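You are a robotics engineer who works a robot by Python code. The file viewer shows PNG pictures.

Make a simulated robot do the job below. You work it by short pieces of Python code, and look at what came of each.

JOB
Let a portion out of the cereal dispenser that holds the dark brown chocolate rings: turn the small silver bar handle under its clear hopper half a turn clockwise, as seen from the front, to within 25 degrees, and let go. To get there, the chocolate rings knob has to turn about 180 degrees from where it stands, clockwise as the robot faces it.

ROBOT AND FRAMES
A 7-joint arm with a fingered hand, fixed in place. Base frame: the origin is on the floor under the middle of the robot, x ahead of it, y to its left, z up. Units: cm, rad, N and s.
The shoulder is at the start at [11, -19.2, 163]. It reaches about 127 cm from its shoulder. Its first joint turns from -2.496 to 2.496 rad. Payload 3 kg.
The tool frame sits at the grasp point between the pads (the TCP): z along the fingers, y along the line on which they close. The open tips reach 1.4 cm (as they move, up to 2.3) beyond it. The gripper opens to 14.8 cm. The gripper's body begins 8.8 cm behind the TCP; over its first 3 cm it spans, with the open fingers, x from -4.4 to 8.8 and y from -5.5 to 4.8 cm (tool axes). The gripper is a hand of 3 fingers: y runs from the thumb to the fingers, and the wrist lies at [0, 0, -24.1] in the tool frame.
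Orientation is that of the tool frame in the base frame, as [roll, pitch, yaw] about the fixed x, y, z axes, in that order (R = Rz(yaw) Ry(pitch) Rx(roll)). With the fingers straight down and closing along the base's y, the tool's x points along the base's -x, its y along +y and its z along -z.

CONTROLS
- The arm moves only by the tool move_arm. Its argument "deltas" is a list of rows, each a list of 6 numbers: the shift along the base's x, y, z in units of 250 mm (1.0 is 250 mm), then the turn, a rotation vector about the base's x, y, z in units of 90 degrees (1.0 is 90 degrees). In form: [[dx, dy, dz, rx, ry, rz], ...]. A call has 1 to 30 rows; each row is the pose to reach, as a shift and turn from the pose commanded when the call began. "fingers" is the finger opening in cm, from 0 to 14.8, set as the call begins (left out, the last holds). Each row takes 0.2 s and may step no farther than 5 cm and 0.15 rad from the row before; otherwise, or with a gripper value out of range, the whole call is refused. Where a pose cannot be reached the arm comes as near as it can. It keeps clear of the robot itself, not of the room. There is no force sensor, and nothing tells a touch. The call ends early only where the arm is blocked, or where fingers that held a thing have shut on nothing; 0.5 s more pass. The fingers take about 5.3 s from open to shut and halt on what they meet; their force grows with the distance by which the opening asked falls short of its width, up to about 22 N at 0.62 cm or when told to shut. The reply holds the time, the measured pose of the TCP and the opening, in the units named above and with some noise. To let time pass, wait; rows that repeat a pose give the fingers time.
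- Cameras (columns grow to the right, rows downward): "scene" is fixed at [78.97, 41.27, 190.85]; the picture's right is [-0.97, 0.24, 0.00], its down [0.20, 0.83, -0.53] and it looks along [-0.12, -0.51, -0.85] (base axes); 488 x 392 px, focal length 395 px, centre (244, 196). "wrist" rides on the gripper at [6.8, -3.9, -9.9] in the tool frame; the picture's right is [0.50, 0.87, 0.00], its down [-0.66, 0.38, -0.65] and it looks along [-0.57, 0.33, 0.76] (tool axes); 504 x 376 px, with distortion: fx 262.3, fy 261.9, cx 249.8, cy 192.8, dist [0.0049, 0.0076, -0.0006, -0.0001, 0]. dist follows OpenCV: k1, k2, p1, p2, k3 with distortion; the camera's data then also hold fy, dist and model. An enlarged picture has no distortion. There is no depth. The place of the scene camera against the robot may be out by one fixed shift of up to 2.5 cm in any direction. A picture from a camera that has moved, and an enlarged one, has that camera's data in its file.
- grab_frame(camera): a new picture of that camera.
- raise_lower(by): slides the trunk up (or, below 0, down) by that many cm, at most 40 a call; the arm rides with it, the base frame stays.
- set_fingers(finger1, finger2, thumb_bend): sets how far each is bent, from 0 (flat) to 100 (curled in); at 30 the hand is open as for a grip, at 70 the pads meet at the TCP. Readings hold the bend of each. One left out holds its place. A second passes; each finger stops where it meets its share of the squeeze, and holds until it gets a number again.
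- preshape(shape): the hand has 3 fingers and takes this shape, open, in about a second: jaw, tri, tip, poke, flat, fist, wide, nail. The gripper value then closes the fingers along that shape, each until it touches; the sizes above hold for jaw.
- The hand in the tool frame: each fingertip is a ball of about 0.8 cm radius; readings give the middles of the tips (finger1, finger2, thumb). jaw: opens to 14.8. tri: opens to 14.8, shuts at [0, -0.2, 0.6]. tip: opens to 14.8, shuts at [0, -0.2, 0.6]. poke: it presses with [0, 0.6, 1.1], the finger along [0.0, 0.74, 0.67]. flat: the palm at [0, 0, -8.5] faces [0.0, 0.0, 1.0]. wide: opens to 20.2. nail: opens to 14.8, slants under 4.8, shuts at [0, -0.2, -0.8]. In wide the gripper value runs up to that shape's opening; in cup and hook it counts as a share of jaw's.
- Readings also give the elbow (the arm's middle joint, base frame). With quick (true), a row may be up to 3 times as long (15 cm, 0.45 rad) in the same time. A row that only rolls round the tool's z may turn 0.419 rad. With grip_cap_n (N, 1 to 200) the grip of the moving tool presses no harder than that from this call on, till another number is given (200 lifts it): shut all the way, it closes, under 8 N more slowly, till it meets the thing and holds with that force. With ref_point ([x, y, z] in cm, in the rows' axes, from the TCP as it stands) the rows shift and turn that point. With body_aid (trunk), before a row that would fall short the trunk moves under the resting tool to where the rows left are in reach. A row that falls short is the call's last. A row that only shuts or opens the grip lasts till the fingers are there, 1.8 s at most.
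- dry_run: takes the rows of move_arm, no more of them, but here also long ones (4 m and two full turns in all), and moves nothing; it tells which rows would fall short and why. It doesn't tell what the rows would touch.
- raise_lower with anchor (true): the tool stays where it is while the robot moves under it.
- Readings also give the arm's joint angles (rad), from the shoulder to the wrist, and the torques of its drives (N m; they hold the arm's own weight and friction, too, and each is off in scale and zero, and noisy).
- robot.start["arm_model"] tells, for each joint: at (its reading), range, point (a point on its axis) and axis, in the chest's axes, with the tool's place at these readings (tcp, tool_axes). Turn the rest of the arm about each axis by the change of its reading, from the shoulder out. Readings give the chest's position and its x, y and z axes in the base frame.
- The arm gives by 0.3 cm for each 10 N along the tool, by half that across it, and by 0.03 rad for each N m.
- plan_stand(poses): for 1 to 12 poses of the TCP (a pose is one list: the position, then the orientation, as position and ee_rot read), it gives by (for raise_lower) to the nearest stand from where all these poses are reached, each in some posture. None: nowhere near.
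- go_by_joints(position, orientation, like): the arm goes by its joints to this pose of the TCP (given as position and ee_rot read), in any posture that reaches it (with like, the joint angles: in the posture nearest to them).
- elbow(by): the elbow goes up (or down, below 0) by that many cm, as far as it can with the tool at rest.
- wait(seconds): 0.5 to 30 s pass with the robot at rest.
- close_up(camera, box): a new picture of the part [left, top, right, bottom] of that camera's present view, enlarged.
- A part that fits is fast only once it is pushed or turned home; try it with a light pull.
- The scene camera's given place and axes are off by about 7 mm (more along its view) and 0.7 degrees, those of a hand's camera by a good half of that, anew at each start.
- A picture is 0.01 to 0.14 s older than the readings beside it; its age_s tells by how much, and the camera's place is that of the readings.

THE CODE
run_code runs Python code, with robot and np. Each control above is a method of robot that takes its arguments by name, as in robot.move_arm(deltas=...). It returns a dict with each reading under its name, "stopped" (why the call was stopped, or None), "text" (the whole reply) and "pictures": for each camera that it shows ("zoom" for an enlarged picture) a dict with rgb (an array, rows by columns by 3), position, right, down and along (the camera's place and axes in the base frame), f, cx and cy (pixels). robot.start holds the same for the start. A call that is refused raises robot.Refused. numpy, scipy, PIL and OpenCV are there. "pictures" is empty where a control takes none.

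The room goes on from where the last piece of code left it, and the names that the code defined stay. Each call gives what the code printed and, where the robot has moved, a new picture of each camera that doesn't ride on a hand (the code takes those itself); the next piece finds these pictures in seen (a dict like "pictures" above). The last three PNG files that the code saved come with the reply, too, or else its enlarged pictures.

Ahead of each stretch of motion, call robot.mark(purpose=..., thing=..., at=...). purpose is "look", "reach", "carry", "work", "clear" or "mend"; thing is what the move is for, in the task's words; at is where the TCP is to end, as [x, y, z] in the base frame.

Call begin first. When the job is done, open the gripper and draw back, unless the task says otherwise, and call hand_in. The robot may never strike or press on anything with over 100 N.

Request:
begin()

```text
The code runs in /workdir/runs/start0.
time_s: 0.0
position: [79.31, -44.02, 129.44]
ee_rot: [3.14, -0.003, 3.141]
opening: 14.82
shape: jaw
bend: [30.0, 30.0, 30.0]
fingertips: [[7.06, 4.05, 0.66], [-7.08, 4.12, 0.57], [0.0, -8.27, 0.66]]
joint angles: [1.3, 0.586, -0.614, 0.11, 0.199, -0.688, -1.553]
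joint torques: [0.67, 12.87, 4.68, 4.05, 0.15, -0.25, 0.01]
elbow: [53.15, -44.36, 154.26]
trunk travel left (down, up): [-74.8, 14.2]
chest position: [0.28, -0.39, 154.52]
chest axes: [[1.0, -0.0002, -0.0018], [0.0002, 1.0, 0.0024], [0.0018, -0.0024, 1.0]]
at 0 s; pictures: scene
```

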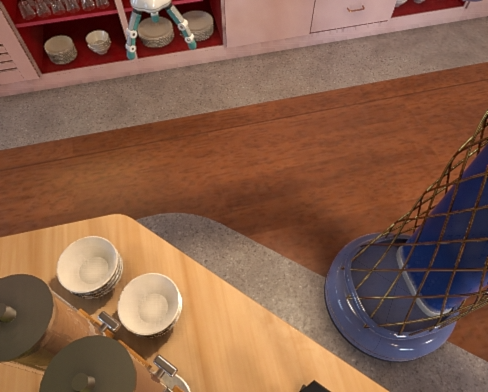

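```python
from PIL import Image
print({k:v for k,v in robot.start.items() if k not in('pictures','text')})
def save(p,name,s=1):
    im=Image.fromarray(np.asarray(p['rgb']).astype('uint8'))
    if s!=1: im=im.resize((int(im.width*s),int(im.height*s)),Image.LANCZOS)
    im.save(name)
r=robot.grab_frame(camera='scene'); S0=r['pictures']['scene']; save(S0,'s0.png',2)
r=robot.grab_frame(camera='wrist'); W0=r['pictures']['wrist']; save(W0,'w0.png',2)
print({k:v for k,v in W0.items() if k!='rgb'})
r=robot.close_up(camera='scene',box=[0,220,220,392]); Z0=r['pictures']['zoom']; save(Z0,'z0.png',1.5)
print({k:v for k,v in Z0.items() if k!='rgb'}, Z0['rgb'].shape)
```

```text
{'stopped': None, 'time_s': 0.0, 'position': [79.31, -44.02, 129.44], 'ee_rot': [3.14, -0.003, 3.141], 'opening': 14.82, 'shape': 'jaw', 'bend': [30.0, 30.0, 30.0], 'fingertips': [[7.06, 4.05, 0.66], [-7.08, 4.12, 0.57], [0.0, -8.27, 0.66]], 'joint angles': [1.3, 0.586, -0.614, 0.11, 0.199, -0.688, -1.553], 'joint torques': [0.67, 12.87, 4.68, 4.05, 0.15, -0.25, 0.01], 'elbow': [53.15, -44.36, 154.26], 'trunk travel left (down, up)': [-74.8, 14.2], 'chest position': [0.28, -0.39, 154.52], 'chest axes': [[1.0, -0.0002, -0.0018], [0.0002, 1.0, 0.0024], [0.0018, -0.0024, 1.0]], 'arm_model': {'at': [1.29957, 0.58591, -0.61383, 0.10978, 0.19862, -0.68818, -1.55264], 'range': [[-2.46091, 2.46091], [-0.41888, 0.64577], [-0.62832, 0.62832], [-0.29671, 0.64577], [-2.86234, 2.86234], [-0.68068, 0.68068], [-3.00197, 3.00197]], 'point': [[10.71, -18.81, 8.57], [13.88, -30.16, -9.61], [22.1, -42.61, -6.88], [52.85, -43.73, 0.21], [59.85, -43.59, 3.99], [78.68, -43.28, -0.44], [78.69, -43.3, -6.44]], 'axis': [[0.0018, -0.0024, -1.0], [-2.8903, -0.8039, -0.0033], [0.1031, -0.3627, -1.9641], [-0.3064, -3.9248, 0.7088], [0.8794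, 0.0173, 0.4758], [0.053, -2.9995, 0.0109], [0.0021, -0.0036, -1.0]], 'slides': [False, False, False, False, False, False, False], 'tcp': [78.73, -43.36, -24.51], 'tool_axes': [[-1.0, 0.0005, -0.0021], [0.0005, 1.0, -0.0036], [0.0021, -0.0036, -1.0]]}}
{'position': array([ 72.44, -47.77, 139.23]), 'right': array([-0.4995,  0.8663,  0.0029]), 'down': array([0.6563, 0.3763, 0.654 ]), 'along': array([ 0.5654,  0.3286, -0.7565]), 'f': 262.3, 'cx': 249.8, 'cy': 192.8, 'fy': 261.9, 'dist': array([ 0.0049,  0.0076, -0.0006, -0.0001,  0.    ]), 'model': 'radial', 'age_s': 0.105}
{'position': array([ 78.97,  41.27, 190.85]), 'right': array([-0.9717,  0.2362,  0.    ]), 'down': array([ 0.201 ,  0.827 , -0.5251]), 'along': array([-0.124 , -0.5103, -0.851 ]), 'f': 876.6, 'cx': 541.2, 'cy': -42.8, 'age_s': 0.102} (392, 488, 3)
at 0 s; pictures: s0.png, w0.png, z0.png
```

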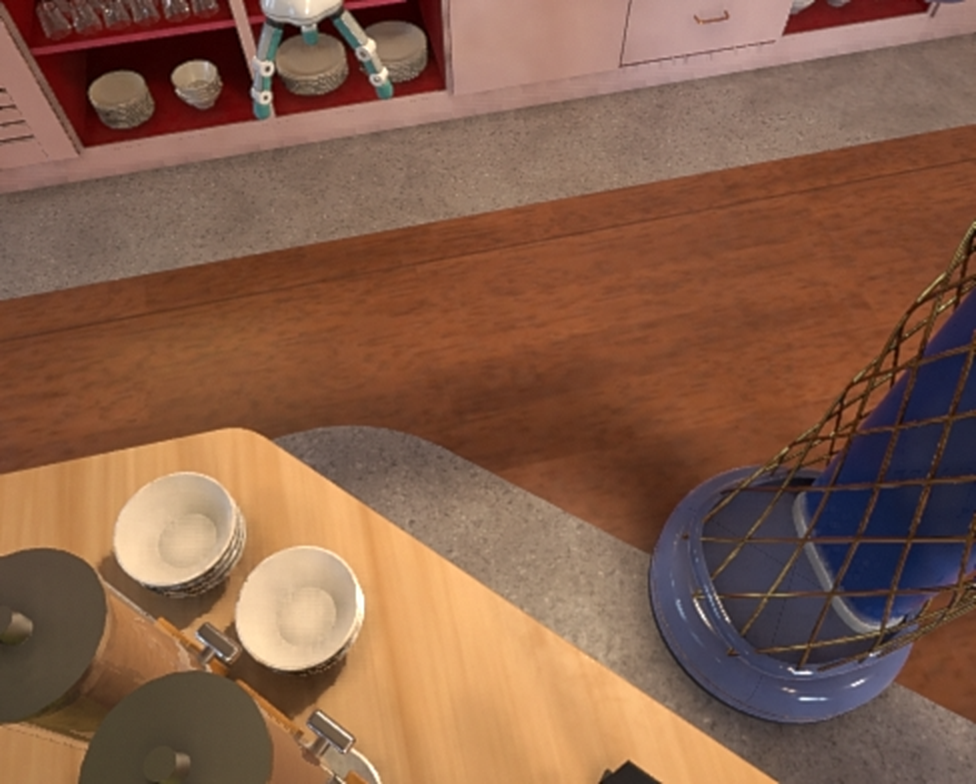

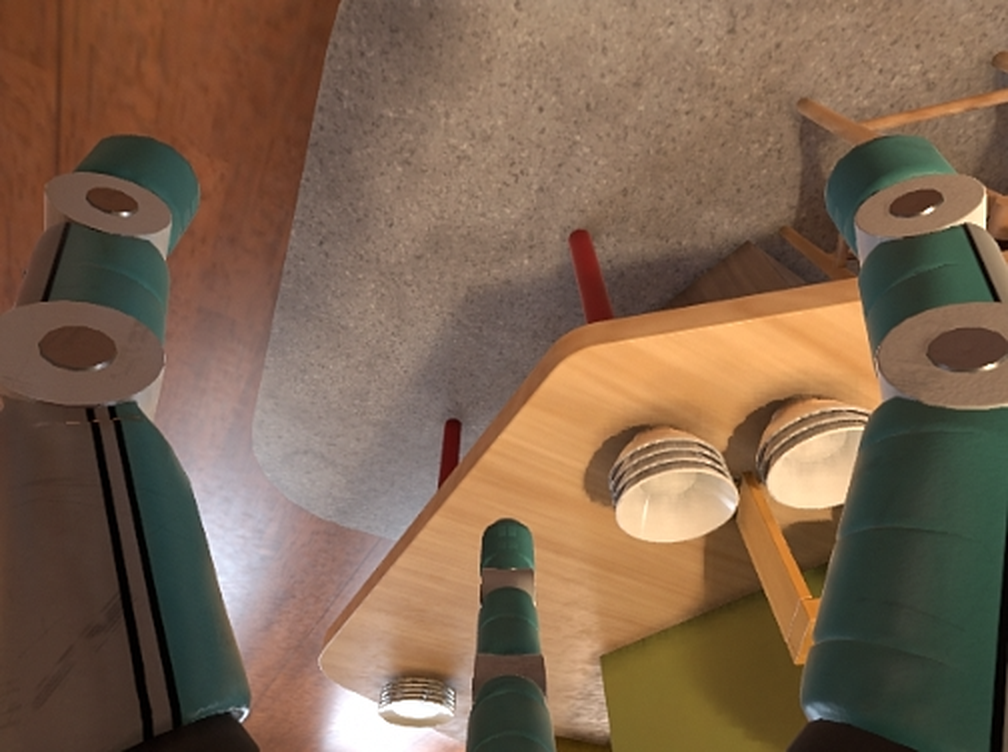

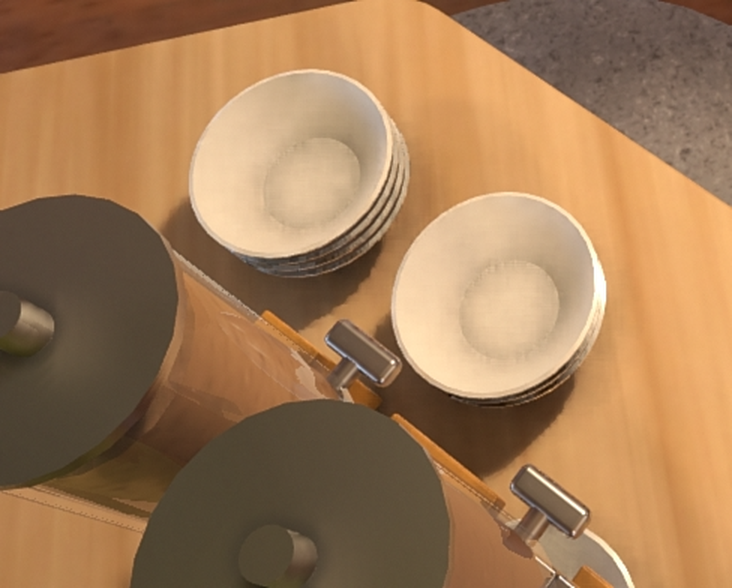

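```python
import cv2
from scipy.spatial.transform import Rotation as Rot
def ray(p,u,v):
    if 'dist' in p and p.get('dist') is not None:
        K=np.array([[p['f'],0,p['cx']],[0,p.get('fy',p['f']),p['cy']],[0,0,1]])
        x,y=cv2.undistortPoints(np.array([[[u,v]]],float),K,np.array(p['dist']))[0,0]
    else:
        x=(u-p['cx'])/p['f']; y=(v-p['cy'])/p['f']
    d=np.array(p['along'])+x*np.array(p['right'])+y*np.array(p['down'])
    return np.array(p['position'],float),d/np.linalg.norm(d)
def tri(rays):
    A=np.zeros((3,3));b=np.zeros(3)
    for o,d in rays:
        M=np.eye(3)-np.outer(d,d);A+=M;b+=M@o
    X=np.linalg.solve(A,b)
    return X,[float(np.linalg.norm(np.cross(X-o,d))) for o,d in rays]
def atz(r,z):
    o,d=r; return o+d*(z-o[2])/d[2]
def proj(p,X):
    q=np.array(X)-np.array(p['position']); z=q@np.array(p['along'])
    return np.array([p['cx']+p['f']*(q@np.array(p['right']))/z,p['cy']+p.get('fy',p['f'])*(q@np.array(p['down']))/z])
np.set_printoptions(precision=2,suppress=True)
print('bowl',tri([ray(S0,87.5,265),ray(W0,338,252.5)]))
print('corner',tri([ray(S0,121,214),ray(W0,286,176)]))
for z in (90,95,100,105,110,115):
    print(z,atz(ray(S0,109,321),z),atz(ray(S0,165,365),z))
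r=robot.close_up(camera='scene',box=[30,270,150,366]); Z1=r['pictures']['zoom']; save(Z1,'z1.png',2)
r=robot.close_up(camera='scene',box=[100,312,200,392]); Z2=r['pictures']['zoom']; save(Z2,'z2.png',2)
r=robot.close_up(camera='wrist',box=[290,190,504,376]); Z3=r['pictures']['zoom']; save(Z3,'z3.png',2)
```

```text
bowl (array([107.33,  -2.76, 100.53]), [0.014095778351366313, 0.014095778351360852])
corner (array([100.52, -21.63,  90.03]), [0.06363127600314233, 0.06363127600312826])
90 [105.89   8.61  90.  ] [93.62 22.15 90.  ]
95 [104.56  10.23  95.  ] [92.89 23.1  95.  ]
100 [103.22  11.85 100.  ] [ 92.16  24.05 100.  ]
105 [101.89  13.47 105.  ] [ 91.44  25.   105.  ]
110 [100.55  15.08 110.  ] [ 90.71  25.95 110.  ]
115 [ 99.22  16.7  115.  ] [ 89.99  26.89 115.  ]
at 0 s; pictures: z1.png, z2.png, z3.png
```

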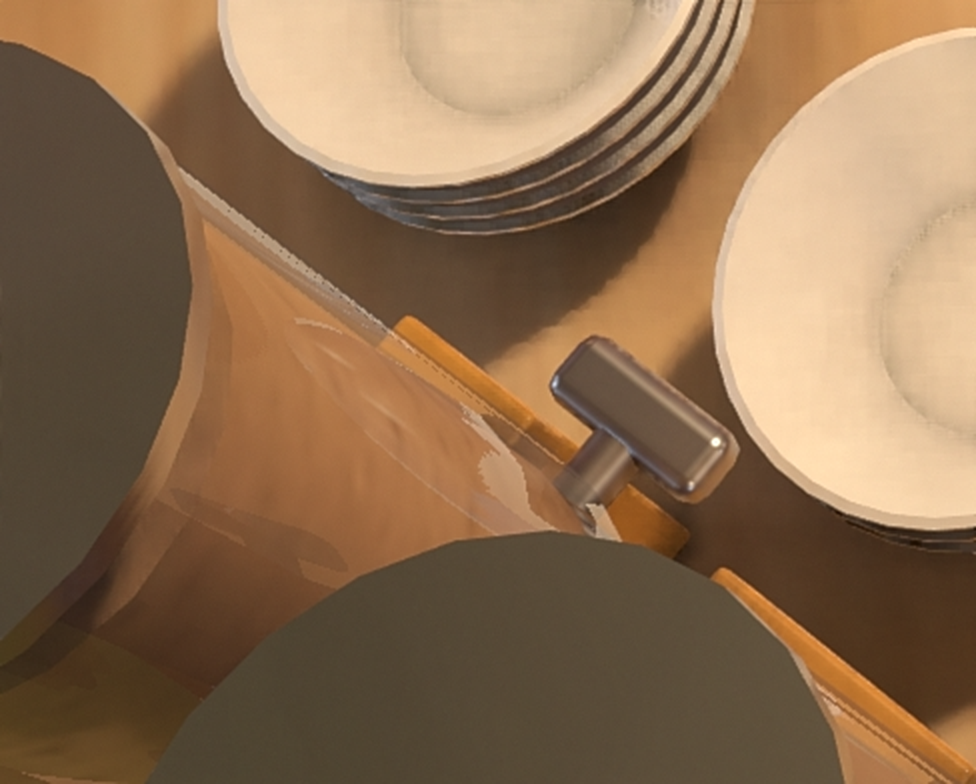

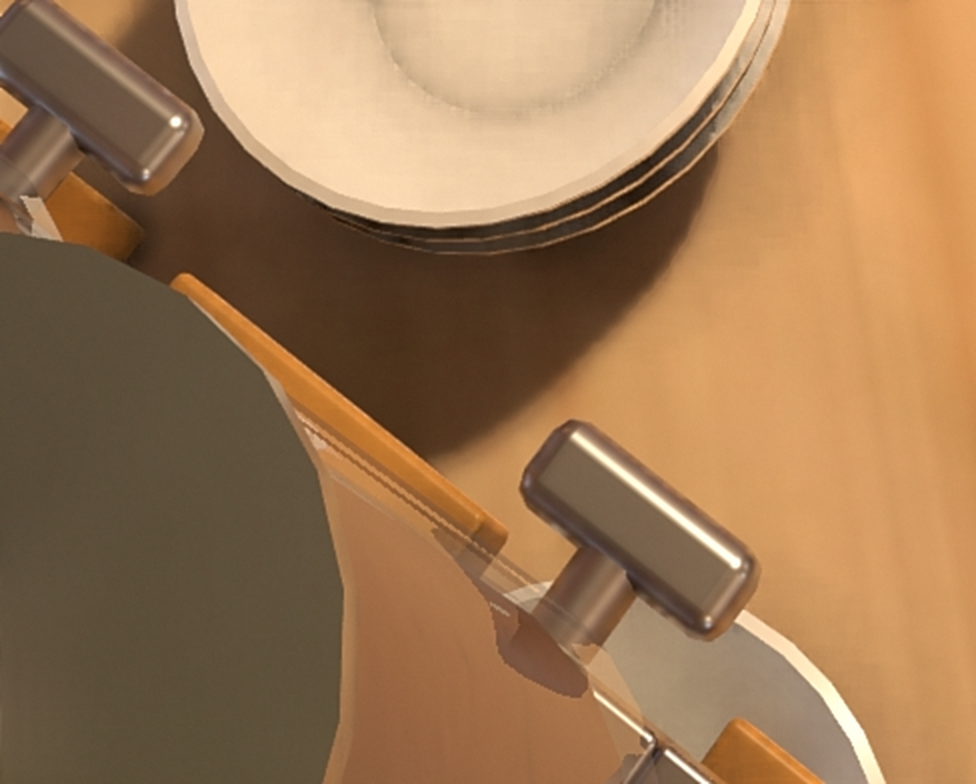

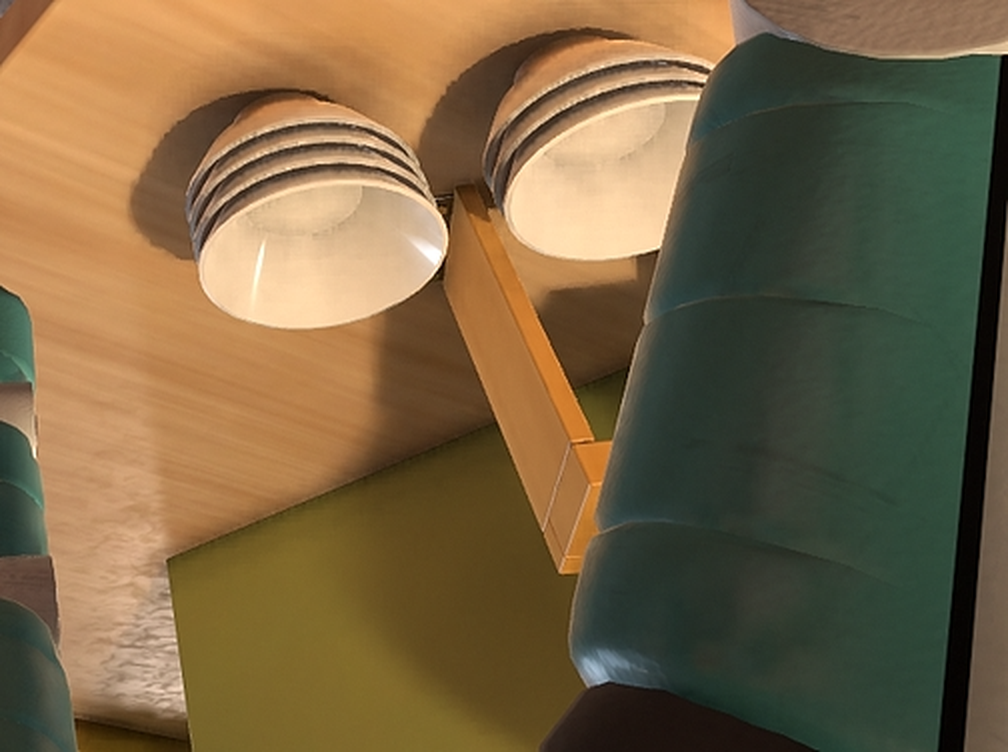

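```python
a=atz(ray(S0,135,220),90); b=atz(ray(S0,387,391),90); print(a,b,np.degrees(np.arctan2(*(b-a)[[1,0]])))
print('black',atz(ray(S0,314,381),90),atz(ray(S0,314,381),100))
r=robot.close_up(camera='scene',box=[270,322,358,392]); save(r['pictures']['zoom'],'z1.png',1.5)
r=robot.close_up(camera='scene',box=[0,292,124,392]); save(r['pictures']['zoom'],'z2.png',2)
AM=robot.start['arm_model']
def fk(q,chest=np.array([0.28,-0.39,154.52]),full=False):
    Rm=np.eye(3);t=np.zeros(3);pts=[]
    for i in range(7):
        p=np.array(AM['point'][i]);ax=np.array(AM['axis'][i])
        pts.append(Rm@p+t+chest)
        Ri=Rot.from_rotvec(ax*(q[i]-AM['at'][i])).as_matrix()
        t=Rm@(p-Ri@p)+t;Rm=Rm@Ri
    P=Rm@np.array(AM['tcp'])+t+chest; RR=Rm@np.array(AM['tool_axes']).T
    return (P,RR,pts) if full else (P,RR)
def toolR(yaw,roll,pitch=0):
    y=np.radians(yaw);p=np.radians(pitch)
    z=np.array([np.cos(y)*np.cos(p),np.sin(y)*np.cos(p),-np.sin(p)]);x=np.array([-np.sin(y),np.cos(y),0]);yy=np.cross(z,x)
    return np.c_[x,yy,z]@Rot.from_rotvec([0,0,np.radians(roll)]).as_matrix()
from scipy.optimize import least_squares
lo,hi=np.array(AM['range']).T
def ik(P,R,q0,chest=np.array([0.28,-0.39,154.52])):
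    sc=np.linalg.norm(AM['axis'],axis=1)
    def f(q):
        p,r=fk(q,chest);return np.r_[p-P,30*Rot.from_matrix(r@R.T).as_rotvec(),0.3*(q-q0)*sc]
    s=least_squares(f,np.clip(q0,lo+1e-3,hi-1e-3),bounds=(lo,hi));return s.x,np.linalg.norm(s.fun[:6])
q0=np.array(robot.start['joint angles'])
print(fk(q0,full=True))
for roll in(-180,-90,0,90,180):
    q,e=ik(np.array([90,27,117.]),toolR(42,roll),np.array([0.7,0.4,-0.3,0.2,0,0,np.radians(roll)*.9]));print(roll,q,e,fk(q,full=True)[2][3])
```

```text
[ 96.81 -18.72  90.  ] [44.77 39.75 90.  ] 131.67003653406897
black [60.39 33.79 90.  ] [ 62.24  34.53 100.  ]
(array([ 79.03, -43.75, 130.04]), array([[-1., -0.,  0.],
       [-0.,  1., -0.],
       [-0., -0., -1.]]), [array([ 10.99, -19.2 , 163.09]), array([ 14.16, -30.55, 144.91]), array([ 22.37, -43.  , 147.64]), array([ 53.12, -44.13, 154.73]), array([ 60.12, -43.98, 158.52]), array([ 78.95, -43.67, 154.11]), array([ 78.97, -43.69, 148.11])])
-180 [ 0.35  0.18 -0.63  0.1  -1.68  0.01 -2.41] 0.08474154146346988 [ 49.75   3.09 127.1 ]
-90 [ 0.38  0.33 -0.55  0.02 -0.4   0.06 -1.68] 0.00413551802100302 [ 58.85  -3.54 133.83]
0 [ 0.38  0.33 -0.55  0.01 -0.39  0.07 -0.11] 0.004724001761412905 [ 58.92  -3.51 133.91]
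90 [ 0.38  0.34 -0.55  0.01 -0.39  0.07  1.46] 0.0057500326548761095 [ 58.99  -3.49 133.99]
180 [ 0.36  0.35 -0.53  0.   -0.32  0.08  3.  ] 0.18517361325936607 [ 59.54  -3.33 134.64]
at 0 s; pictures: z1.png, z2.png
```

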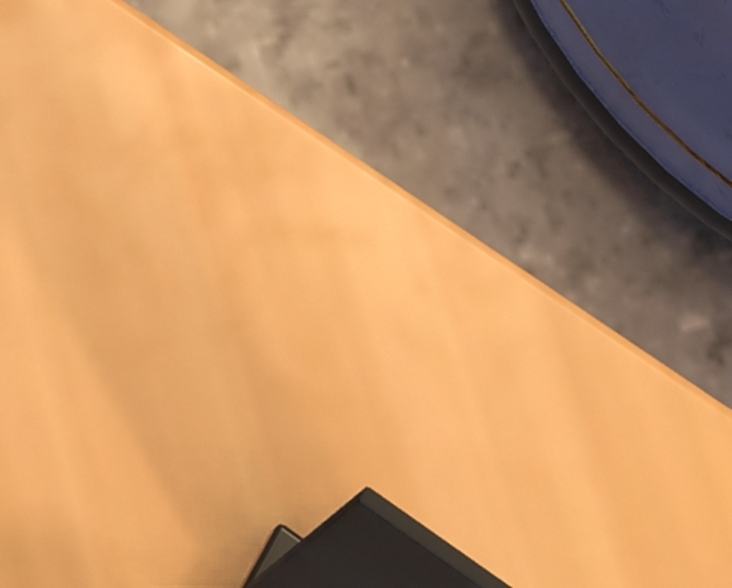

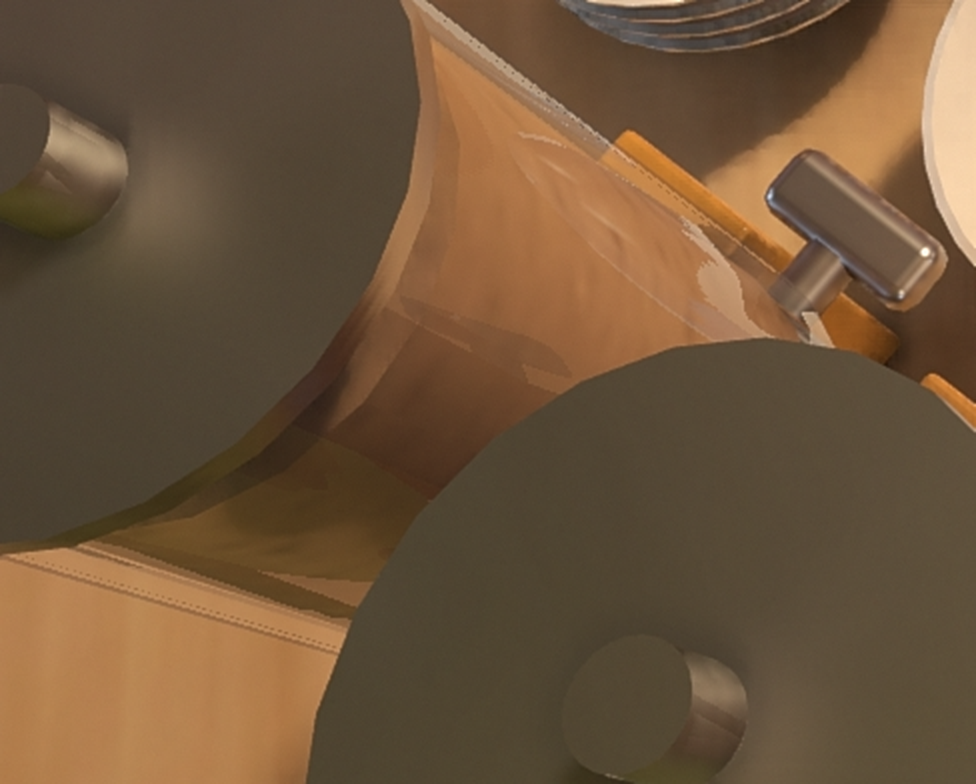

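```python
cmdP=np.array(robot.start['position'],float); cmdR=Rot.from_euler('xyz',robot.start['ee_rot']).as_matrix()
def rows_to(P,R,n,P0=None,R0=None):
    P0=cmdP if P0 is None else P0; R0=cmdR if R0 is None else R0
    rv=Rot.from_matrix(R@R0.T).as_rotvec()
    w=np.minimum(1,np.minimum(np.arange(1,n+1),np.arange(n,0,-1))/3); s=np.cumsum(w)/w.sum()
    return [list(map(float,np.r_[(P-P0)*k/25,rv*k/(np.pi/2)])) for k in s]
R1=toolR(41.7,0); P1=np.array([90,27,118.])-24*R1[:,2]
print(P1,np.linalg.norm(Rot.from_matrix(R1@cmdR.T).as_rotvec()))
rows=rows_to(P1,R1,22)
print(robot.dry_run(deltas=rows)['text'])
rr=rows_to(P1,R1,8)+[rows_to(np.array([90,27,118.]),toolR(41.7,a),1)[0] for a in (0,30,60,90,120,150,170,180,190,200)]
print(robot.dry_run(deltas=rr)['text'])
```

```text
[ 72.08  11.03 118.  ] 1.7385399572963758
would fall short: row 2, 3, 4, 5, 6, 7, 8, 9, 10, 11, 12, 13, 14, 15, 16, 17, 18, 19, 20, 21, 22 (row 2: joint 3, 6 at its end (1 is at the shoulder); short by 1.1 cm and 0.035 rad; another posture of the arm reaches the last pose; with body_aid the robot looks for a place from which the rows are in reach)
fingertips at the last pose, as now bent (base frame): [[67.6, 16.9, 122.3], [77.0, 6.3, 122.3], [72.3, 11.6, 110.0]]
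would fall short: row 1, 2, 3, 4, 5, 6, 7, 8, 9, 10, 11, 14 (row 1: joint 3, 6 at its end (1 is at the shoulder); short by 1.5 cm and 0.052 rad; another posture of the arm reaches the last pose; with body_aid the robot looks for a place from which the rows are in reach)
fingertips at the last pose, as now bent (base frame): [[93.7, 23.6, 111.9], [84.8, 33.6, 116.7], [92.1, 25.5, 125.9]]
at 0 s; pictures: scene
```

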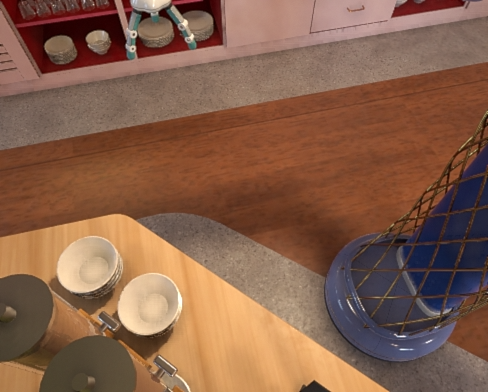

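```python
ch0=np.array([0.28,-0.39,154.52])
for dz in (0,-10,-20,-30):
  ch=ch0+[0,0,dz]
  for d in (24,16,8,0):
    q,e=ik(np.array([90,27,118.])-d*R1[:,2],R1,np.array([0.6,0.35,-0.45,0.2,-0.3,0,0]),ch);print(dz,d,q,round(e,2),fk(q,ch,True)[2][3])
eul=lambda R:list(map(float,Rot.from_matrix(R).as_euler('xyz')))
poses=[list(map(float,P1))+eul(R1)]+[[90,27,118]+eul(toolR(41.7,a)) for a in (0,90,180)]
print(robot.plan_stand(poses=poses)['text'])
```

```text
0 24 [ 0.55  0.43 -0.63 -0.26 -0.03  0.37 -0.26] 0.01 [ 59.8   -8.87 142.89]
0 16 [ 0.55  0.41 -0.63 -0.18 -0.05  0.27 -0.27] 0.01 [ 59.76  -9.   142.08]
0 8 [ 0.57  0.36 -0.63 -0.07 -0.17  0.14 -0.32] 0.01 [ 59.2  -9.3 137.9]
0 0 [ 0.44  0.3  -0.6   0.04 -0.51  0.04 -0.1 ] 0.0 [ 57.38  -4.01 133.1 ]
-10 24 [ 0.41  0.55 -0.63 -0.3   0.12  0.39  0.04] 1.97 [ 56.98  -1.92 142.24]
-10 16 [ 0.4   0.57 -0.63 -0.24  0.16  0.3   0.04] 0.01 [ 56.44  -1.39 143.51]
-10 8 [ 0.46  0.53 -0.63 -0.14  0.14  0.18 -0.1 ] 0.01 [ 58.19  -4.36 140.47]
-10 0 [ 0.51  0.41 -0.63  0.01  0.02  0.02 -0.35] 0.01 [ 59.23  -6.95 131.48]
-20 24 [ 0.37  0.65 -0.63 -0.3   0.14  0.37  0.28] 5.64 [ 53.54   0.97 138.37]
-20 16 [ 0.18  0.65 -0.5  -0.3   0.07  0.33  0.27] 1.76 [ 54.89   4.17 140.91]
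-20 8 [ 0.15  0.65 -0.47 -0.23  0.05  0.23  0.26] 0.03 [ 55.35   4.35 141.44]
-20 0 [ 0.59  0.43 -0.63  0.04  0.76 -0.04 -1.01] 0.09 [ 60.28 -11.26 123.6 ]
-30 24 [ 0.33  0.65 -0.57 -0.3   0.07  0.42  0.3 ] 11.81 [ 55.05   0.7  129.53]
-30 16 [-0.06  0.65 -0.28 -0.3  -0.18  0.35  0.31] 8.05 [ 57.67   4.73 134.36]
-30 8 [ 0.69  0.59 -0.63 -0.01  1.38 -0.07 -1.2 ] 6.17 [ 59.26 -14.64 124.73]
-30 0 [ 0.54  0.65 -0.62 -0.01  0.63 -0.03 -0.28] 0.03 [ 56.66  -6.87 128.58]
solution.py:74: UserWarning: Gimbal lock detected. Setting third angle to zero since it is not possible to uniquely determine all angles.
by: 0.0
at 0 s; pictures: scene
```

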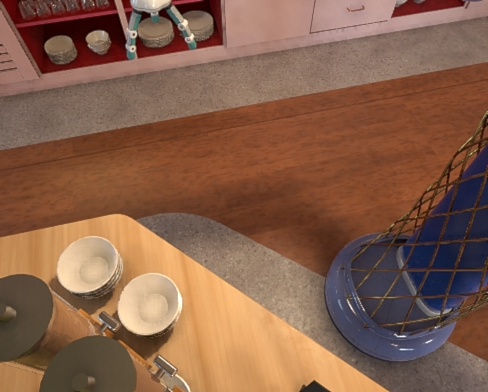

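```python
import warnings; warnings.filterwarnings('ignore')
H=np.array([90,27,118.]); n=R1[:,2]; l=R1[:,0]
P1=H-19*n
q1,e=ik(P1,R1,np.array([0.3,0.45,-0.45,-0.2,-0.2,0.3,0]));print(q1,e)
for s in np.linspace(0,1,11):
    q=q0+(q1-q0)*s;P,R,pts=fk(q,full=True)
    tips=np.array([P+R@np.array(t) for t in robot.start['fingertips']])
    print(round(s,1),P,'n',round((P-H)@n,1),'l',round((P-H)@l,1),'tip n max',round(((tips-H)@n).max(),1),'zmin',round(tips[:,2].min(),1),R[:,2])
N=20
w=np.minimum(1,np.minimum(np.arange(1,N+1),np.arange(N,0,-1))/3); ss=np.cumsum(w)/w.sum()
off=cmdP-fk(q0)[0]
rows=[]
for s in ss:
    P,R=fk(q0+(q1-q0)*s); P=P+off*(1-s)
    rows.append(rows_to(P,R,1)[0])
d=np.diff(np.r_[[np.zeros(6)],rows],axis=0);print(np.linalg.norm(d[:,:3],axis=1).max()*25,np.linalg.norm(d[:,3:],axis=1).max()*np.pi/2)
print(robot.dry_run(deltas=rows)['text'])
```

```text
[ 0.34  0.45 -0.52 -0.25 -0.05  0.37 -0.16] 0.0020060451168911423
0.0 [ 79.03 -43.75 130.04] n -55.3 l -45.5 tip n max -47.2 zmin 129.3 [ 0. -0. -1.]
0.1 [ 84.88 -38.45 125.67] n -47.4 l -45.5 tip n max -39.6 zmin 124.1 [ 0.17  0.03 -0.99]
0.2 [ 89.52 -32.57 121.89] n -40.0 l -44.2 tip n max -32.7 zmin 119.7 [ 0.32  0.08 -0.94]
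0.3 [ 92.8  -26.25 118.74] n -33.3 l -41.6 tip n max -26.7 zmin 116.1 [ 0.46  0.13 -0.88]
0.4 [ 94.6  -19.63 116.28] n -27.6 l -37.9 tip n max -21.9 zmin 112.5 [ 0.58  0.19 -0.79]
0.5 [ 94.87 -12.89 114.56] n -22.9 l -33.0 tip n max -18.3 zmin 109.7 [ 0.67  0.26 -0.69]
0.6 [ 93.62  -6.24 113.64] n -19.4 l -27.2 tip n max -15.9 zmin 107.7 [ 0.75  0.34 -0.57]
0.7 [ 90.9    0.08 113.52] n -17.2 l -20.7 tip n max -14.6 zmin 106.6 [ 0.79  0.43 -0.44]
0.8 [ 86.86   5.8  114.23] n -16.5 l -13.7 tip n max -14.1 zmin 106.5 [ 0.8   0.52 -0.3 ]
0.9 [ 81.72  10.64 115.74] n -17.1 l -6.7 tip n max -15.4 zmin 107.6 [ 0.79  0.6  -0.15]
1.0 [ 75.82  14.36 118.  ] n -19.0 l -0.0 tip n max -18.3 zmin 109.7 [ 0.75  0.67 -0.  ]
4.883774619205323 0.13335919921774342
every row is in reach
fingertips at the last pose, as now bent (base frame): [[71.3, 20.2, 122.3], [80.7, 9.6, 122.3], [76.0, 14.9, 110.0]]
at 0 s; pictures: scene
```

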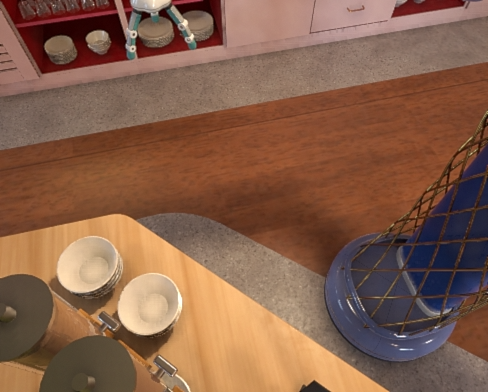

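```python
robot.mark(purpose='reach',thing='silver bar handle of the chocolate rings dispenser',at=list(map(float,P1)))
r=robot.move_arm(deltas=rows,fingers=9.0); print(r['text'])
cmdP,cmdR=P1.copy(),R1.copy()
W1=robot.grab_frame(camera='wrist')['pictures']['wrist']; save(W1,'w1.png',2)
S1=robot.grab_frame(camera='scene')['pictures']['scene']; save(S1,'s1.png',2)
rd1=r
```

```text
time_s: 5.4
position: [75.65, 14.4, 118.09]
ee_rot: [1.57, 0.001, 2.296]
opening: 9.01
shape: jaw
bend: [46.0, 46.0, 45.0]
fingertips: [[4.64, 2.64, 0.59], [-4.61, 2.66, 0.6], [0.04, -5.33, 0.59]]
joint angles: [-0.003, -0.005, -0.501, 0.506, 0.419, -0.374, -1.326]
joint torques: [0.97, 11.94, -6.2, 2.83, 1.99, 0.34, -0.03]
elbow: [28.94, 1.42, 113.24]
joints allow a turn about the tool's z of: [4.538, -4.363]
trunk travel left (down, up): [-74.8, 14.2]
chest position: [0.2, -0.12, 154.49]
chest axes: [[1.0, 0.0, -0.001], [0.0, 1.0, 0.0006], [0.001, -0.0006, 1.0]]
at 5 s; pictures: scene, w1.png, s1.png
```

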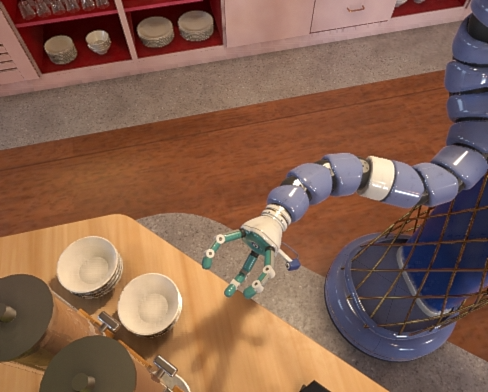

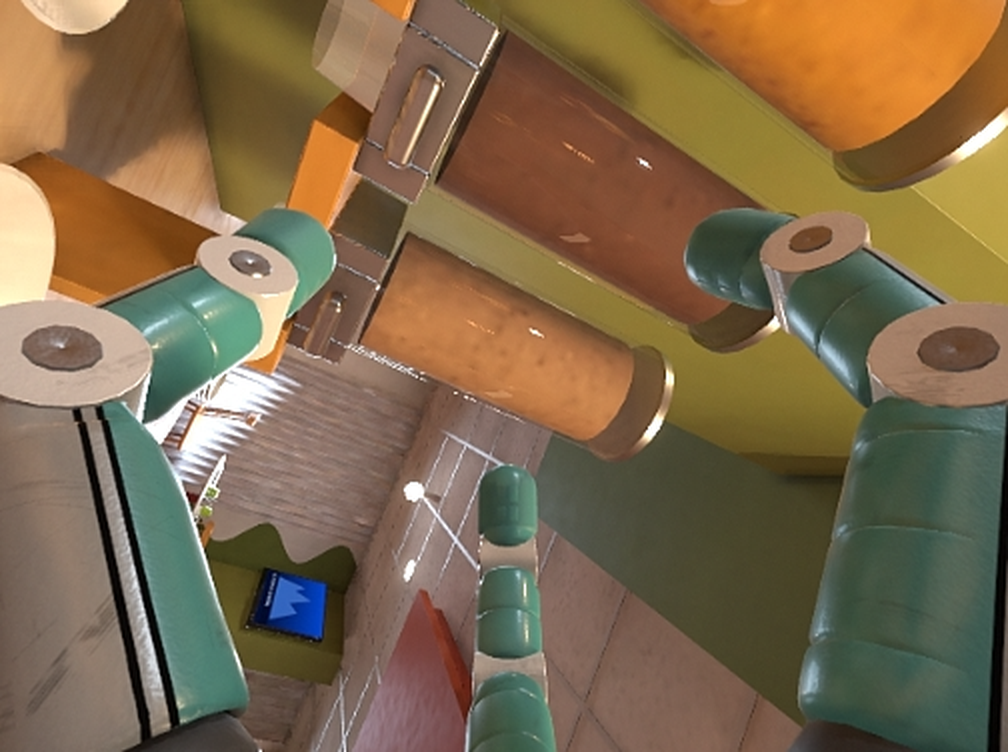

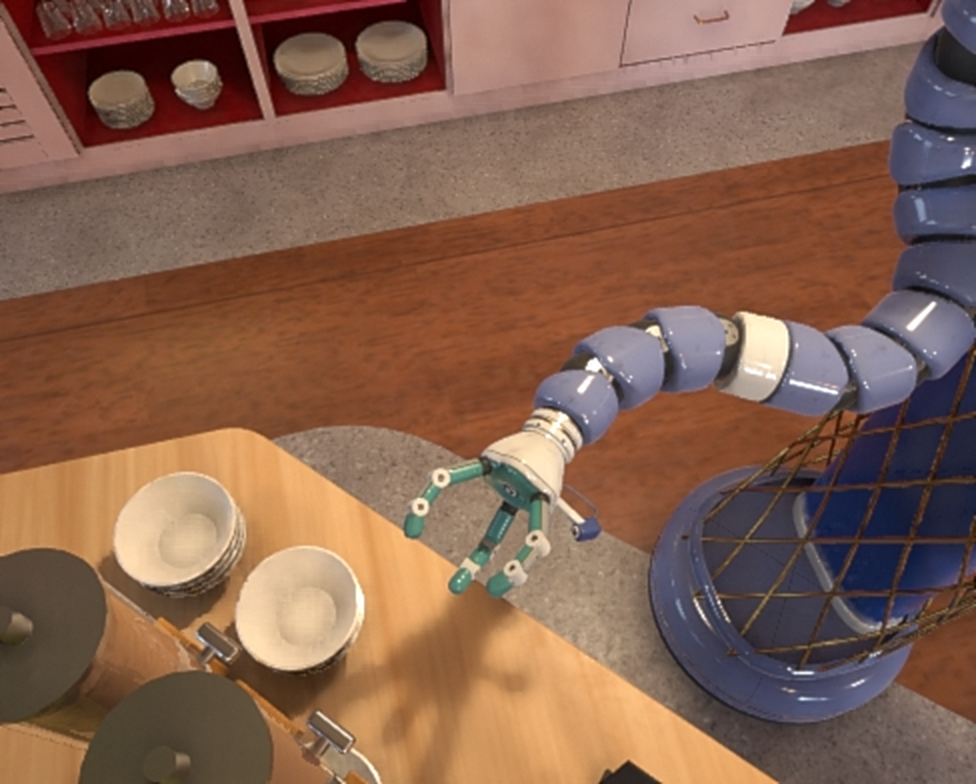

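```python
r=robot.close_up(camera='wrist',box=[150,10,280,107]); ZW=r['pictures']['zoom']; save(ZW,'z1.png',2)
r=robot.close_up(camera='scene',box=[125,327,206,392]); ZS=r['pictures']['zoom']; save(ZS,'z2.png',2)
r=robot.close_up(camera='scene',box=[190,210,310,306]); ZH=r['pictures']['zoom']; save(ZH,'z3.png',2)
for p in (ZW,ZS,ZH): print({k:v for k,v in p.items() if k!='rgb'})
Rm=Rot.from_euler('xyz',rd1['ee_rot']).as_matrix()
for t in rd1['fingertips']:
    X=np.array(rd1['position'])+Rm@np.array(t); print(X,2*proj(ZH,X),2*proj(W1,X))
```

```text
{'position': array([ 63.7 ,  13.06, 114.01]), 'right': array([-0.33,  0.37,  0.87]), 'down': array([-0.06, -0.92,  0.38]), 'along': array([0.94, 0.08, 0.33]), 'f': 1019.2, 'cx': 386.8, 'cy': 708.2, 'age_s': 0.129}
{'position': array([ 78.97,  41.27, 190.85]), 'right': array([-0.97,  0.24,  0.  ]), 'down': array([ 0.2 ,  0.83, -0.53]), 'along': array([-0.12, -0.51, -0.85]), 'f': 2381.0, 'cx': 716.9, 'cy': -788.8, 'age_s': 0.127}
{'position': array([ 78.97,  41.27, 190.85]), 'right': array([-0.97,  0.24,  0.  ]), 'down': array([ 0.2 ,  0.83, -0.53]), 'along': array([-0.12, -0.51, -0.85]), 'f': 1607.2, 'cx': 219.6, 'cy': -56.1, 'age_s': 0.127}
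[ 73.01  18.26 120.73] [455.1  627.25] [715.28 256.91]
[ 79.15  11.35 120.76] [128.23 407.05] [502.21 488.72]
[ 76.07  14.82 112.76] [301.87 630.18] [290.83 257.64]
at 5 s; pictures: z1.png, z2.png, z3.png
```

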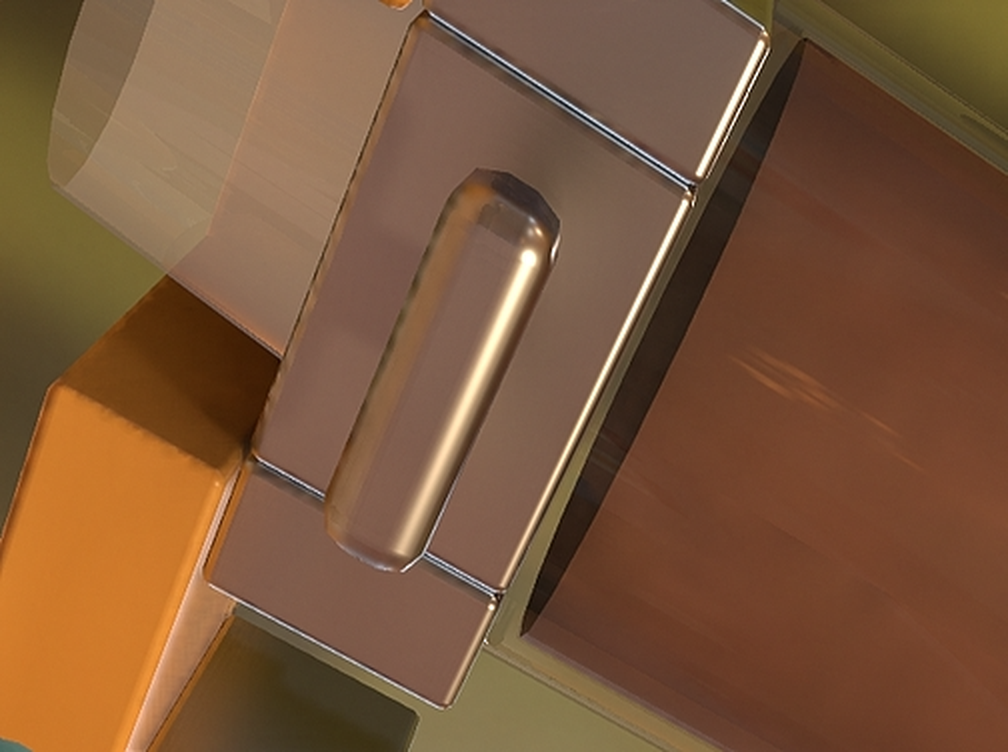

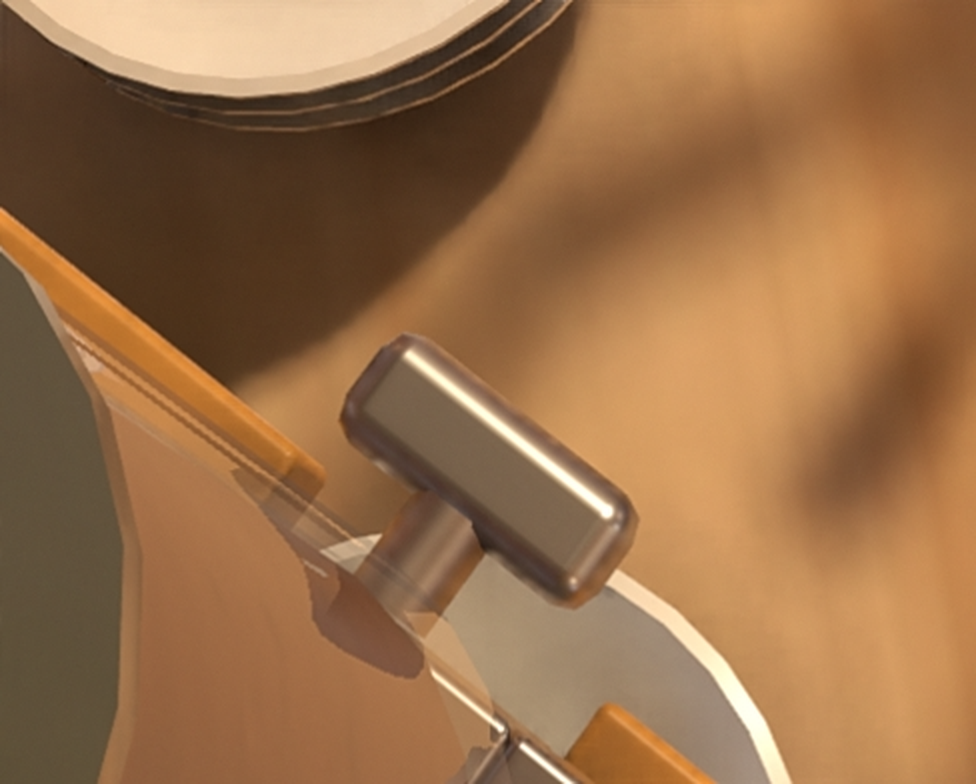

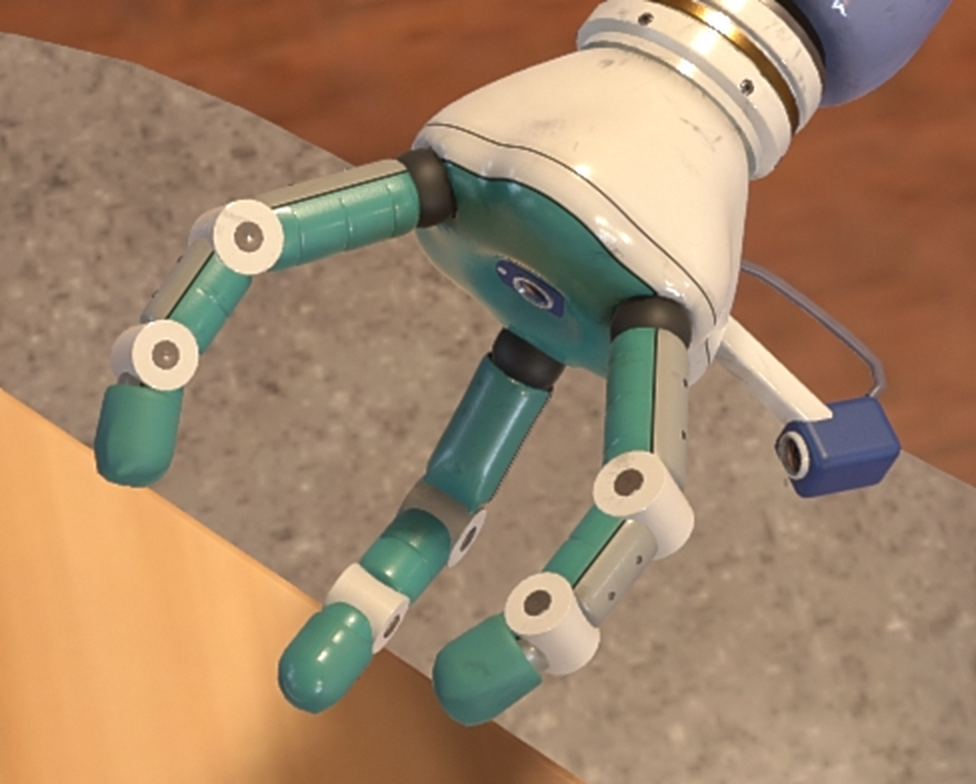

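```python
tips=[np.array(rd1['position'])+Rm@np.array(t) for t in rd1['fingertips']]
obs=np.array([(470,684),(134,450),(314,676)])/2
print('cam',2*proj(ZH,W1['position']))
def sh(p,s): q=dict(p);q['position']=np.array(p['position'])+s;return q
f=lambda s:np.r_[np.concatenate([proj(sh(ZH,s),X)-o for X,o in zip(tips,obs)]),s*1.0]
sol=least_squares(f,np.zeros(3));SH=sol.x;print(SH,sol.fun)
ZSc=sh(ZS,SH)
C,e=tri([ray(ZSc,489/2,470/2),ray(ZW,442/2,372/2)]);print('centre',C,e)
# fit a rounded box to both outlines
oS=np.array([(408,334),(383,346),(345,403),(343,428),(365,453),(420,492),(490,545),(555,600),(578,605),(602,588),(636,535),(636,510),(612,482),(540,425),(470,372),(425,340)])/2
oW=np.array([(478,169),(510,175),(540,195),(559,220),(557,255),(520,340),(470,455),(424,556),(403,571),(368,568),(332,540),(325,510),(345,450),(390,335),(430,235),(450,195)])/2
def sdf(P,h,r):
    q=np.abs(P)-(h-r);return np.linalg.norm(np.maximum(q,0),axis=-1)+np.minimum(q.max(-1),0)-r
def res(x,views):
    c=x[:3];R=toolR(x[3],x[4]);h=x[5:8];out=[]
    for p,o in views:
        for u,v in o:
            a,d=ray(p,u,v);t=(c-a)@d+np.linspace(-4,4,321)
            out.append(sdf((a+t[:,None]*d-c)@R,h,x[8]).min())
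    return np.array(out)
sol=least_squares(res,np.r_[C,41.7,0,2.4,0.7,1.0,0.5],args=([(ZSc,oS),(ZW,oW)],));print(sol.x,np.abs(sol.fun).max())
X1=sol.x
print('h1',tri([ray(sh(S1,SH),218/2,643/2),ray(W1,324/2,323/2)]))
print('housing top seam',tri([ray(ZSc,508/2,735/2),ray(ZW,695/2,188/2)]))
```

```text
cam [760.9  436.77]
[-0.06 -1.65 -1.26] [ 0.42 -1.88  0.38  1.12 -0.89  0.86 -0.06 -1.65 -1.26]
centre [ 89.8   25.49 113.84] [0.058589750034093814, 0.05858975003409871]
[ 89.8   25.43 113.83  42.5   -0.28   2.38   0.7    0.85   0.54] 0.04092148845256072
h1 (array([ 99.16,  15.16, 113.75]), [0.0052390496346578115, 0.005239049634666455])
housing top seam (array([ 89.73,  29.34, 115.77]), [0.04897850273934557, 0.0489785027393393])
at 5 s; pictures: none, as the robot has not moved
```

```python
C=X1[:3].copy(); YAW=42.1
R2=toolR(YAW,0); n=R2[:,2]; l=R2[:,0]
G=C-0.4*n+np.array([0,0,0.55])
P2=G-3.2*n
rows=rows_to(P2,R2,9)
test=rows+[rows_to(C-0.4*n+0.55*toolR(YAW,a)[:,1],toolR(YAW,a),1)[0] for a in range(0,200,15)]
t=robot.dry_run(deltas=test)['text'];print(t)
if 'every row' in t:
    robot.mark(purpose='reach',thing='silver bar handle of the chocolate rings dispenser',at=list(map(float,G)))
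    r=robot.move_arm(deltas=rows,fingers=4.6); print(r['text']); rd2=r
    cmdP,cmdR=P2.copy(),R2.copy()
    W2=robot.grab_frame(camera='wrist')['pictures']['wrist']; save(W2,'w1.png',2)
    ZW2=robot.close_up(camera='wrist',box=[150,95,350,245])['pictures']['zoom']; save(ZW2,'z1.png',2)
    ZS2=robot.close_up(camera='scene',box=[125,312,225,392])['pictures']['zoom']; save(ZS2,'z2.png',2)
    Rm=Rot.from_euler('xyz',rd2['ee_rot']).as_matrix()
    for t in rd2['fingertips']:
        X=np.array(rd2['position'])+Rm@np.array(t); print(X,2*proj(sh(ZS2,SH),X),2*proj(ZW2,X))
    print('C',2*proj(sh(ZS2,SH),C),2*proj(ZW2,C))
```

```text
would fall short: row 23 (row 23: joint 7 at its end (1 is at the shoulder); short by 0.1 cm and 0.768 rad; another posture of the arm reaches the last pose; with body_aid the robot looks for a place from which the rows are in reach)
fingertips at the last pose, as now bent (base frame): [[92.2, 23.0, 109.8], [86.2, 29.6, 112.1], [90.5, 24.8, 118.6]]
at 5 s; pictures: scene
```

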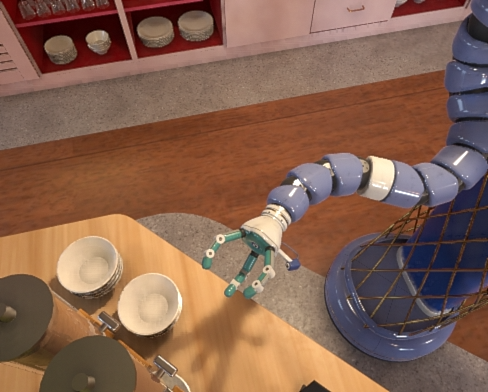

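```python
t=robot.dry_run(deltas=test[:-1])['text'];print(t)
if 'every row' in t:
    robot.mark(purpose='reach',thing='silver bar handle of the chocolate rings dispenser',at=list(map(float,G)))
    r=robot.move_arm(deltas=rows,fingers=4.6); print(r['text']); rd2=r
    cmdP,cmdR=P2.copy(),R2.copy()
    W2=robot.grab_frame(camera='wrist')['pictures']['wrist']; save(W2,'w1.png',2)
    ZW2=robot.close_up(camera='wrist',box=[150,95,350,245])['pictures']['zoom']; save(ZW2,'z1.png',2)
    ZS2=robot.close_up(camera='scene',box=[125,312,225,392])['pictures']['zoom']; save(ZS2,'z2.png',2)
    Rm=Rot.from_euler('xyz',rd2['ee_rot']).as_matrix()
    for t in rd2['fingertips']:
        X=np.array(rd2['position'])+Rm@np.array(t); print(X,2*proj(sh(ZS2,SH),X),2*proj(ZW2,X))
    print('C',2*proj(sh(ZS2,SH),C),2*proj(ZW2,C),P2)
```

```text
every row is in reach
fingertips at the last pose, as now bent (base frame): [[92.8, 22.3, 110.8], [86.6, 29.1, 110.8], [89.7, 25.7, 118.7]]
time_s: 8.4
position: [86.89, 23.17, 114.55]
ee_rot: [1.574, 0.002, 2.305]
opening: 4.67
shape: jaw
bend: [58.0, 58.0, 57.0]
fingertips: [[2.71, 1.47, 0.62], [-2.68, 1.45, 0.64], [0.04, -3.11, 0.64]]
joint angles: [0.136, 0.106, -0.415, 0.321, 0.625, -0.223, -1.374]
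joint torques: [-0.13, 15.26, -9.47, 3.05, 1.32, 0.12, 0.06]
elbow: [39.93, -0.08, 111.76]
joints allow a turn about the tool's z of: [4.712, -2.443]
trunk travel left (down, up): [-74.8, 14.2]
chest position: [0.15, -0.16, 154.44]
chest axes: [[1.0, 0.0, -0.0014], [0.0, 1.0, 0.0006], [0.0014, -0.0006, 1.0]]
[ 85.54  25.6  116.01] [616.12 458.49] [809.17 264.27]
[ 89.16  21.61 116.  ] [384.25 282.4 ] [510.86 616.47]
[ 87.34  23.62 111.44] [534.66 416.29] [230.37 265.81]
C [397.5  528.36] [452.99 238.85] [ 87.13  23.01 114.38]
at 8 s; pictures: scene, w1.png, z1.png, z2.png
```

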